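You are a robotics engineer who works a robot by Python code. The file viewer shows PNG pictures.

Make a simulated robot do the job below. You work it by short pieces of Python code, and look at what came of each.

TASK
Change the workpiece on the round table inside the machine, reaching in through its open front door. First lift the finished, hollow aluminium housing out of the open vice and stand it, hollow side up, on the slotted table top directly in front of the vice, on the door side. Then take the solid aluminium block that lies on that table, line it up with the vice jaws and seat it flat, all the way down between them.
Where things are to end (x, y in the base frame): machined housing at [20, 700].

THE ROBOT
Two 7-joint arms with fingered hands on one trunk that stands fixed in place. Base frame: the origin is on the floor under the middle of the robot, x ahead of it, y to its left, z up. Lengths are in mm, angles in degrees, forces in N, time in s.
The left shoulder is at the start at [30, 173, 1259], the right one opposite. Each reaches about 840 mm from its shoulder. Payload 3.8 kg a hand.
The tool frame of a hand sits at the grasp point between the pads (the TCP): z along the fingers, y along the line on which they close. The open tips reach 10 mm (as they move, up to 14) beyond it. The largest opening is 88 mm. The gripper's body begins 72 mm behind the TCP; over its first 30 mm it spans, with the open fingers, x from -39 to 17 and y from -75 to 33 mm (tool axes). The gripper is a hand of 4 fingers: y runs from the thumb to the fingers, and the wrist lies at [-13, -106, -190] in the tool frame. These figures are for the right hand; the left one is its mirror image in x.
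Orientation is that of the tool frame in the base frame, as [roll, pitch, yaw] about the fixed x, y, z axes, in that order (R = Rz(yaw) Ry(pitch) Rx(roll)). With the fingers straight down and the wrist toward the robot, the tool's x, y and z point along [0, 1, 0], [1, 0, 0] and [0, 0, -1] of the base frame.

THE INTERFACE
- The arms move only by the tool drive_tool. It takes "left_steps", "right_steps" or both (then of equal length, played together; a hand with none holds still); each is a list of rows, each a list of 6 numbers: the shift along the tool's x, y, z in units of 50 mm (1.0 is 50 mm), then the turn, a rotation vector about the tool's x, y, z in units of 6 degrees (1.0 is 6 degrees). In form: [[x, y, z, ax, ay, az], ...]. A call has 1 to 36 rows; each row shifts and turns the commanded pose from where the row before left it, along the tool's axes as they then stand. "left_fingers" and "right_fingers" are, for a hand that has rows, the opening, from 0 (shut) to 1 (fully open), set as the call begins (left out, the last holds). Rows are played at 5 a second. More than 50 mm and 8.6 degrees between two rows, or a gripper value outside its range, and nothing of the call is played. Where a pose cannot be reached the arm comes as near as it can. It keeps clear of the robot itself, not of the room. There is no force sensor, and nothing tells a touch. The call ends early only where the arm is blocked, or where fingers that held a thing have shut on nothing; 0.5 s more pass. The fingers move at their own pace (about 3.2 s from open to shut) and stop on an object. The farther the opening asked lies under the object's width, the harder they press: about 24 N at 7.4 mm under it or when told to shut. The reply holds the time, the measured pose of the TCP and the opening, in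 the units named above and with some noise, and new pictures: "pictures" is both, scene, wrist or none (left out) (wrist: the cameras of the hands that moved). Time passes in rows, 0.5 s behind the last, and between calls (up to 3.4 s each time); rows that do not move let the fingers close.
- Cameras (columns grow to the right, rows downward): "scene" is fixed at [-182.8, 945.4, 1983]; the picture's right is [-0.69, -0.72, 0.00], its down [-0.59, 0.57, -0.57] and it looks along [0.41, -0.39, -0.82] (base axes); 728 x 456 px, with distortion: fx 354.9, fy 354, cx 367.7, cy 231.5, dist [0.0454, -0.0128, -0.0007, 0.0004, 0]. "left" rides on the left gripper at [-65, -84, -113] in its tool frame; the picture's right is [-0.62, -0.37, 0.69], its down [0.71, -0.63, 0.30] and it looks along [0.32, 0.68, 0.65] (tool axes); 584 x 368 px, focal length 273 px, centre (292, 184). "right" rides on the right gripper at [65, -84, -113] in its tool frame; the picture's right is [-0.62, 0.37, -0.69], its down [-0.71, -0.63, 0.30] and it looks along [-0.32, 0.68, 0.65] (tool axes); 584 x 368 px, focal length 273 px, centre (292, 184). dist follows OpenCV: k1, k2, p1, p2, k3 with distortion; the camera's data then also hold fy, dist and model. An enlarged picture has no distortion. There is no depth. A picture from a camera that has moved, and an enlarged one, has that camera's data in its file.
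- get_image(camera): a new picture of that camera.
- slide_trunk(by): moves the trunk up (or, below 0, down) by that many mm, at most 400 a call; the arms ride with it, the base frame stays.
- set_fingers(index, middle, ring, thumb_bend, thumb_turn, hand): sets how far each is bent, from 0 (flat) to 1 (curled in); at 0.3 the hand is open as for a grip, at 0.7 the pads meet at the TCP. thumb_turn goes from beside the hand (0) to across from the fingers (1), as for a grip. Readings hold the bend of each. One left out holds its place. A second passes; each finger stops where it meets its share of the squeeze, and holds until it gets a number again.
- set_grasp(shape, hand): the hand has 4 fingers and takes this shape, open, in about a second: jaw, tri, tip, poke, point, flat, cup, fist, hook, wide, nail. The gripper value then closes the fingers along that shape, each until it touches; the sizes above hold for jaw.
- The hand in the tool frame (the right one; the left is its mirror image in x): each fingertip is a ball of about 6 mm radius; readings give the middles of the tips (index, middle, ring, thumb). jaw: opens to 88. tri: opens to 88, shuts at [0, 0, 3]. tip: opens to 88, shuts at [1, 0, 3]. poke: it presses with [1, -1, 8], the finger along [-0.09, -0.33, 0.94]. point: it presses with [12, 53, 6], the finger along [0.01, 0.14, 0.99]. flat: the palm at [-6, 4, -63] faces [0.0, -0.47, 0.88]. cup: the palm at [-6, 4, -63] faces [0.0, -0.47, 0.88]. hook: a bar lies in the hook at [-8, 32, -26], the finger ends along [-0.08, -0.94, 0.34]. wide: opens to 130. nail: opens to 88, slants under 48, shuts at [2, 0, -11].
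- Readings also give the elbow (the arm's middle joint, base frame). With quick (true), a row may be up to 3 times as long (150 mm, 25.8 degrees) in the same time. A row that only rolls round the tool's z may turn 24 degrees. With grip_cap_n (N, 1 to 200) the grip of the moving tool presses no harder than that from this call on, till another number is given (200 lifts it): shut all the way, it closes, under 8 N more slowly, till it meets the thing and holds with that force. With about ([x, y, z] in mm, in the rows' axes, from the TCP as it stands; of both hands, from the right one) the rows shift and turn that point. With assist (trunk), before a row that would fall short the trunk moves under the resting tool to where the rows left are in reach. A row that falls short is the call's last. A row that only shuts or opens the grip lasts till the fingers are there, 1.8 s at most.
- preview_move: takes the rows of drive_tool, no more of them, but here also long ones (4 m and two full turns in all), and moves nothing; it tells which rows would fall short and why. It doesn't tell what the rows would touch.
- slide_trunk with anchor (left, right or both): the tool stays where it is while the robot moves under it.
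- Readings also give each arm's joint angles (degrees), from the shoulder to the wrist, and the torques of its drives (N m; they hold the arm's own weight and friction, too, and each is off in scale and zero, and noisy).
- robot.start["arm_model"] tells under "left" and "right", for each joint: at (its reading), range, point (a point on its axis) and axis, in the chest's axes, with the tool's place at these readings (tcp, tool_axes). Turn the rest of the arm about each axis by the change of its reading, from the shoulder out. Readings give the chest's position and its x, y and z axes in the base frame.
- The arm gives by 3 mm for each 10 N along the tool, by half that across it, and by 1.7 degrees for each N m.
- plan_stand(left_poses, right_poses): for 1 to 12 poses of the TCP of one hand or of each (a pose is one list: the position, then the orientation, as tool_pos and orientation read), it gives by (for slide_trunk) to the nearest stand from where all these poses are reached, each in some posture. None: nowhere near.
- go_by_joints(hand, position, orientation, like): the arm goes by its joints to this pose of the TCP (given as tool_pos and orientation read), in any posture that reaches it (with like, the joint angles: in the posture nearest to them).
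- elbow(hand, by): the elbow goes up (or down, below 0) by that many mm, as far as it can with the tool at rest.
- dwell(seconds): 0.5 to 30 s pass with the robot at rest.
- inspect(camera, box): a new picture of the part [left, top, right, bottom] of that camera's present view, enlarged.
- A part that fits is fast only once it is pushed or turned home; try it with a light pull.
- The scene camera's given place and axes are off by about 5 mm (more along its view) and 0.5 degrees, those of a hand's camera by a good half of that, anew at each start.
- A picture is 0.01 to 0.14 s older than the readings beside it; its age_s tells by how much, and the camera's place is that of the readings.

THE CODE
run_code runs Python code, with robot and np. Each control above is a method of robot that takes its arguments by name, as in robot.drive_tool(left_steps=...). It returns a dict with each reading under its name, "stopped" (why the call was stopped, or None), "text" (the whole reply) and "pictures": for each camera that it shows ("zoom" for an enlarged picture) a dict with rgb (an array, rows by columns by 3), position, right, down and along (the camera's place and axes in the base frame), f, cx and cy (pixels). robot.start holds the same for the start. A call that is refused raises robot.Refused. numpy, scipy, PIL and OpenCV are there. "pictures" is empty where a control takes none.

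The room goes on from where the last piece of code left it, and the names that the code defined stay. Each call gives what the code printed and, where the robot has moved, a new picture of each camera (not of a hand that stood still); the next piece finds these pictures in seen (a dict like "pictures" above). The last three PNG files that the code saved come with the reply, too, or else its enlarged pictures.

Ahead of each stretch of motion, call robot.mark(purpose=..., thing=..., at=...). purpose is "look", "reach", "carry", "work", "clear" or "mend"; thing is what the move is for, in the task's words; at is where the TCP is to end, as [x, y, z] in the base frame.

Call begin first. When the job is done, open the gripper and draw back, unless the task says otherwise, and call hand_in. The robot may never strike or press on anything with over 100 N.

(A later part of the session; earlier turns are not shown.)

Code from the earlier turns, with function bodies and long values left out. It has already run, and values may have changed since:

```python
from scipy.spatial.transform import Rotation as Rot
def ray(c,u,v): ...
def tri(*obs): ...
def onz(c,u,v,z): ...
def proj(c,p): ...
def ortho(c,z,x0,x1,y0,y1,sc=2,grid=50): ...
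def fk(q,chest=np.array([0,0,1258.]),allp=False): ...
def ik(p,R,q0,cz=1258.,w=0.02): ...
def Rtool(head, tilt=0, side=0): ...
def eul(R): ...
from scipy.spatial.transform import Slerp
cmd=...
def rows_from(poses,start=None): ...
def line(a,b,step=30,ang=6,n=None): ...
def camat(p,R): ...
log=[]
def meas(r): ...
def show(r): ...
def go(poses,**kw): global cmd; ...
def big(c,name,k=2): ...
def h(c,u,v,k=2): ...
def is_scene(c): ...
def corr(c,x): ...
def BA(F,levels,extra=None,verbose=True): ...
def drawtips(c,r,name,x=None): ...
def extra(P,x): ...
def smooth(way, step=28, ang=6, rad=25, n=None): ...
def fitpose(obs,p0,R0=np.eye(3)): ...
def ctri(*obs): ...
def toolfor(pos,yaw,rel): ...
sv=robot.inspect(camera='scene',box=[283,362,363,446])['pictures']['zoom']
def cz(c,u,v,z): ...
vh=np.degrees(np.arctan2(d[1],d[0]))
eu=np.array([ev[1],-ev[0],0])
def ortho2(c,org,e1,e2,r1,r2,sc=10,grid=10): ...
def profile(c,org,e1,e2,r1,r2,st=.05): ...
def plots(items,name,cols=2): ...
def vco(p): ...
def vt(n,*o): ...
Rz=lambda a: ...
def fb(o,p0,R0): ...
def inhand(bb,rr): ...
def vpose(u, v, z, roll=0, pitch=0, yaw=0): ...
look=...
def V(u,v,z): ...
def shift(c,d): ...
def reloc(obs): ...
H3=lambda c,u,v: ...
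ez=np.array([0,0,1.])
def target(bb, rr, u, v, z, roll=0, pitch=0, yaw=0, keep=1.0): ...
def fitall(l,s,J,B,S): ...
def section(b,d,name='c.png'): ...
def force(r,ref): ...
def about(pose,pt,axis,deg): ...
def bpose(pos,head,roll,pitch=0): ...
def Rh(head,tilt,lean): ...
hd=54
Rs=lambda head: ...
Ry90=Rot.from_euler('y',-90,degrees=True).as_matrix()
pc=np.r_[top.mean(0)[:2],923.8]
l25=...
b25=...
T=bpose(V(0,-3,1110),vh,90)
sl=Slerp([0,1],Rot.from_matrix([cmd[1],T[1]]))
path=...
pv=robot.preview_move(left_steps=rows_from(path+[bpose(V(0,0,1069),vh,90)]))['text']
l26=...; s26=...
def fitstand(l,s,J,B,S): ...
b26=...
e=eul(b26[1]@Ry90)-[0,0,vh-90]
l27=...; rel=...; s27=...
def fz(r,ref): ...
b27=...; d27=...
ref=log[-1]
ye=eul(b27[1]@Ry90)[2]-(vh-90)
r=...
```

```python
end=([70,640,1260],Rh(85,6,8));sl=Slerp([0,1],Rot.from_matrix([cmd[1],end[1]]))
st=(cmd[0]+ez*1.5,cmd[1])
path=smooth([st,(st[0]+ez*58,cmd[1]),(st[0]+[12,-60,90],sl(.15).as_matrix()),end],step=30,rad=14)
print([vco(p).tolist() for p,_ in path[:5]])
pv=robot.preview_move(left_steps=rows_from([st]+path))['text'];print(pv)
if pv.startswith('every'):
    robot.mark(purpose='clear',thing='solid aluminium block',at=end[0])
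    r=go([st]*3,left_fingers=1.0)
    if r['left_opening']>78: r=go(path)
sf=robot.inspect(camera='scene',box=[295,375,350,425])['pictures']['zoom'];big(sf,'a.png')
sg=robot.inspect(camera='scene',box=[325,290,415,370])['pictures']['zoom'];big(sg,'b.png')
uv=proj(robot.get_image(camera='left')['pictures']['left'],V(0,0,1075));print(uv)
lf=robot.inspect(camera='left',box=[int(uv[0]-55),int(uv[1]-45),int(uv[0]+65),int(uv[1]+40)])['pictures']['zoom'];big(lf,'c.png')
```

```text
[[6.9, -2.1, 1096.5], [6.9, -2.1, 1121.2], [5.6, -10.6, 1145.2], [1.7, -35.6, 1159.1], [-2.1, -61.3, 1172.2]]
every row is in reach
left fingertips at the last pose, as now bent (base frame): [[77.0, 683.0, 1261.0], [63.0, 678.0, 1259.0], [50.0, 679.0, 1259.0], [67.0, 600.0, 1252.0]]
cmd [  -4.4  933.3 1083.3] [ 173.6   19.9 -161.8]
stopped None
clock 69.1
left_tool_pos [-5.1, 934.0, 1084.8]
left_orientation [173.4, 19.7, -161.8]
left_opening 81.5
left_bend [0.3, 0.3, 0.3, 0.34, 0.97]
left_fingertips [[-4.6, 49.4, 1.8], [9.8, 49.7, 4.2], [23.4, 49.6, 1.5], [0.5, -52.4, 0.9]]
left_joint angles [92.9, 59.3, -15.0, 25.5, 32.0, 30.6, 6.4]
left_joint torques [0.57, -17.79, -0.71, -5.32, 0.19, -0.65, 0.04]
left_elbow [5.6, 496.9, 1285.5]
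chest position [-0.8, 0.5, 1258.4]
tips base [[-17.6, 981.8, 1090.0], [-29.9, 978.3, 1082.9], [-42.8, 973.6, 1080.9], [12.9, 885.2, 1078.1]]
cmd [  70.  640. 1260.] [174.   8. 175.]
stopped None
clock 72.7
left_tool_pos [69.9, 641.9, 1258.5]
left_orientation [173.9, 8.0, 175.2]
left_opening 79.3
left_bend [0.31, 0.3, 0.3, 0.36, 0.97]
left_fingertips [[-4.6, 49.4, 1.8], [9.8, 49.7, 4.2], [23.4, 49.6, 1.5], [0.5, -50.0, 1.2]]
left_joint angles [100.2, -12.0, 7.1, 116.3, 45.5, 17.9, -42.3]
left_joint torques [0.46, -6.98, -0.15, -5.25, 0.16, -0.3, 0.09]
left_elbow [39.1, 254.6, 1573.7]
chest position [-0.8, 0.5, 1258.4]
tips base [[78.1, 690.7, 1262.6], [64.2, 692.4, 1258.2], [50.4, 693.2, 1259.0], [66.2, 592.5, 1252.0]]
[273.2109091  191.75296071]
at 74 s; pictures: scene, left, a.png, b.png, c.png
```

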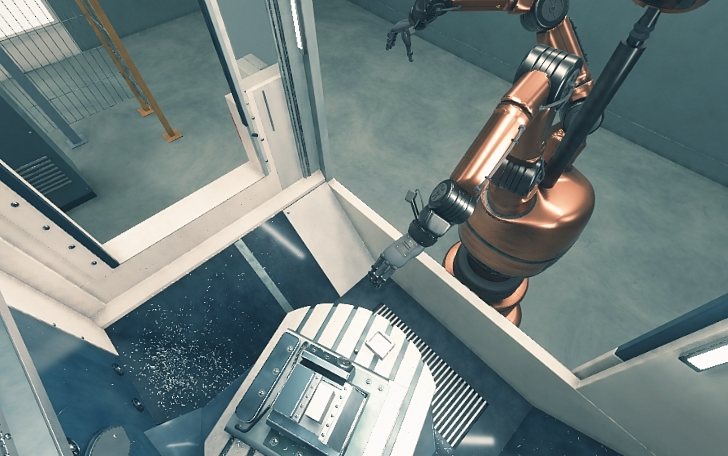

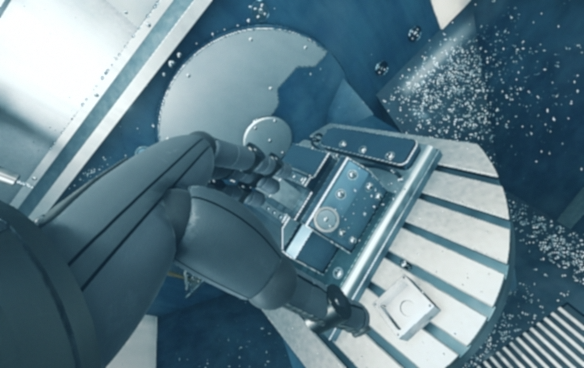

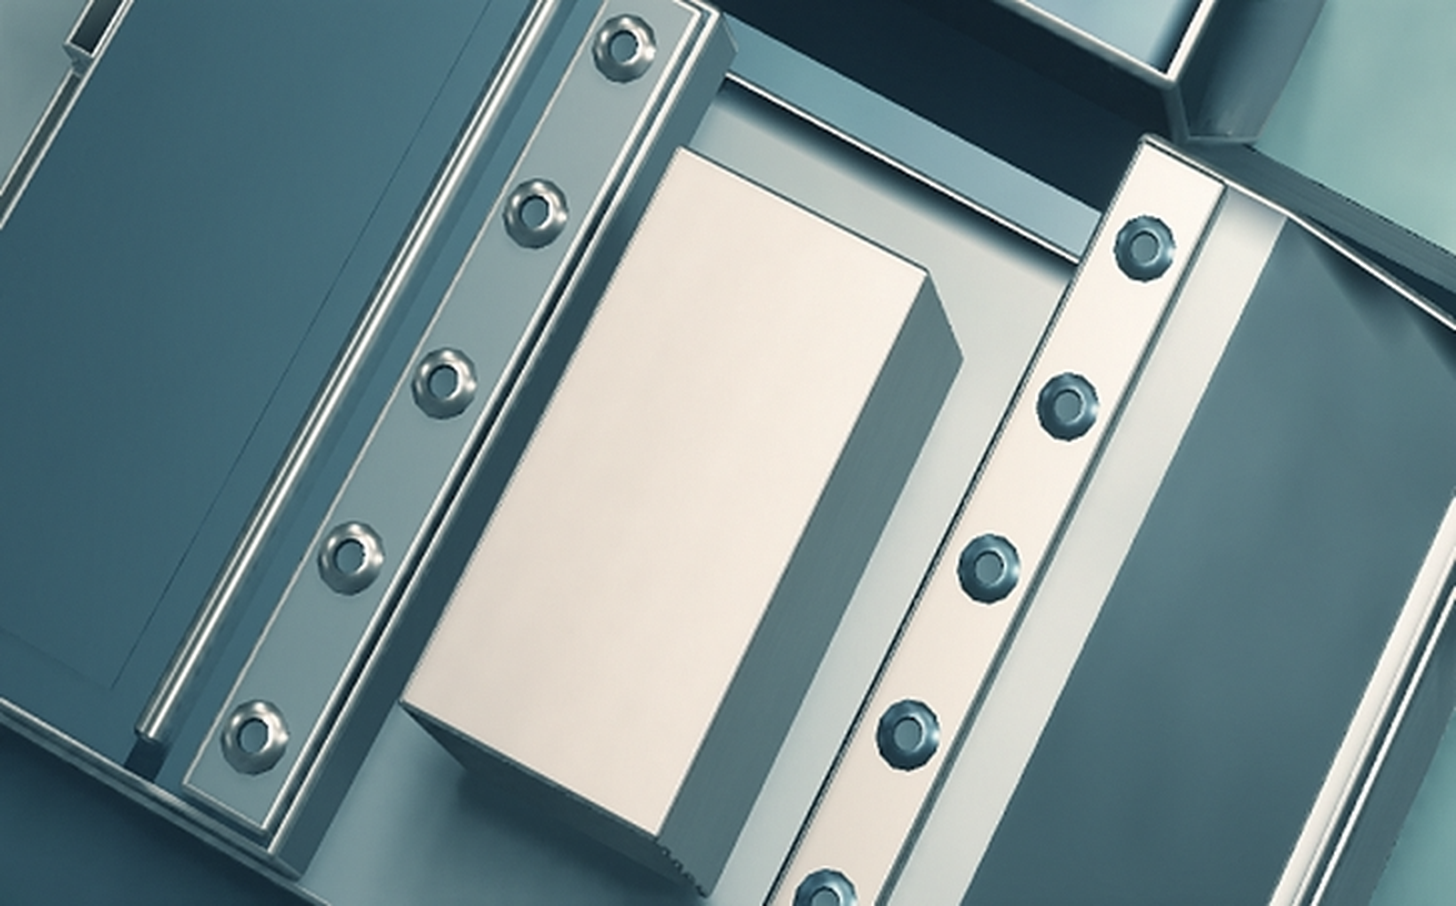

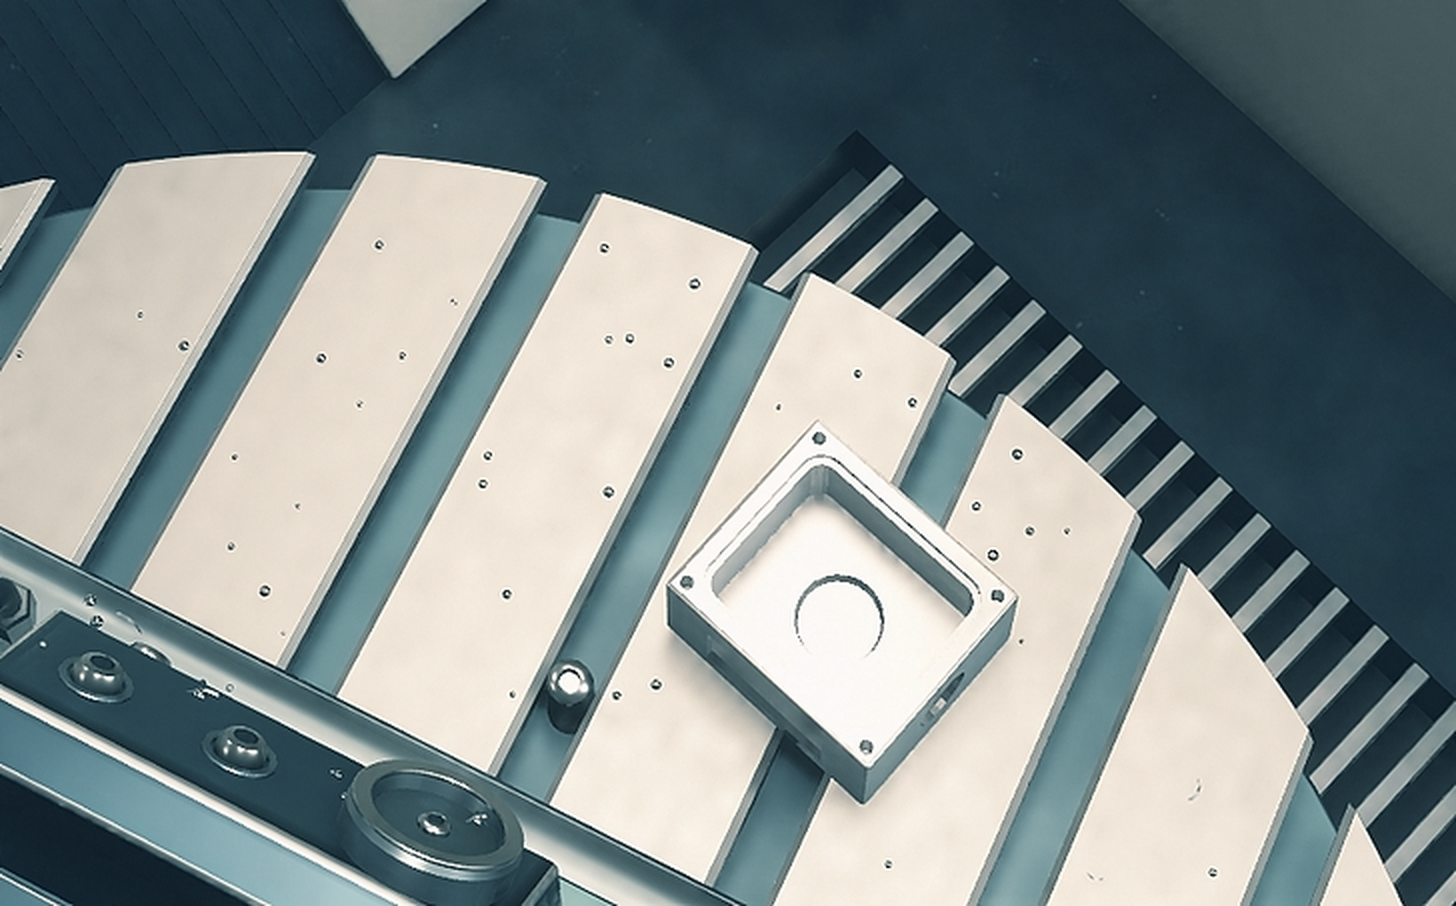

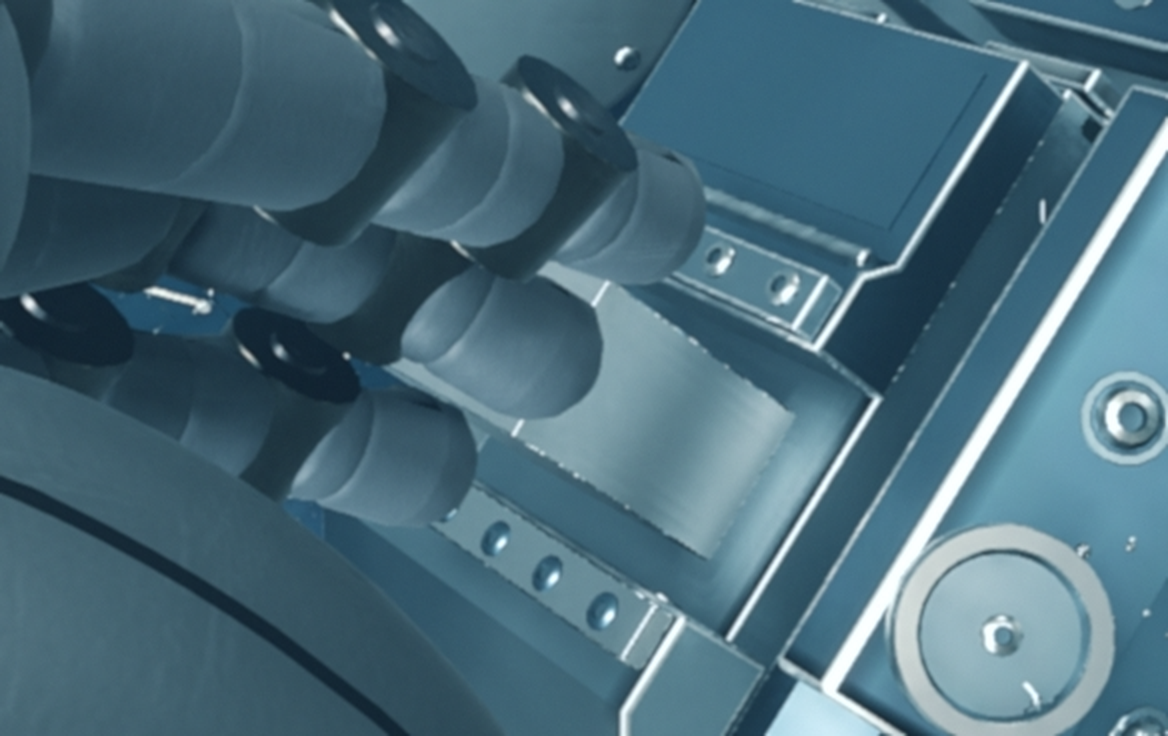

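```python
bf=fb([('C',h(sf,681,146)),('Cb',h(sf,928,272)),('Db',h(sf,657,838)),('D',h(sf,398,703)),('Bb',h(sf,964,356)),('Ab',h(sf,706,897)),('B',h(lf,797,412)),('Bb',h(lf,709,559)),('C',h(lf,608,282)),('Cb',h(lf,513,434))],V(0,0,1070),Rs(vh))
print('block in vice frame',vco(bf[0]).tolist(),(eul(bf[1]@Ry90)-[0,0,vh-90]).round(1))
print('housing',np.mean([cz(*h(sg,*uv),928.3) for uv in [(819,438),(998,596),(866,747),(686,582)]],0))
```

```text
fit [ -11.2  932.7 1068. ] [48.4 89.7 69.7] [ 0.1 -0.2  0.8  0.9 -0.4  1.3  0.8 -1.1 -0.1  1.1  1.  -1.  -0.6 -0.2
 -0.1 -1.   1.1 -2.2  0.8 -0.1]
block in vice frame [0.3, -0.3, 1068.0] [ 0.3 -0.2  1.2]
housing [ 20.625 701.175 928.3  ]
at 74 s; pictures: none, as the robot has not moved
```

Request:
hand_in()

```text
Handed in.
```

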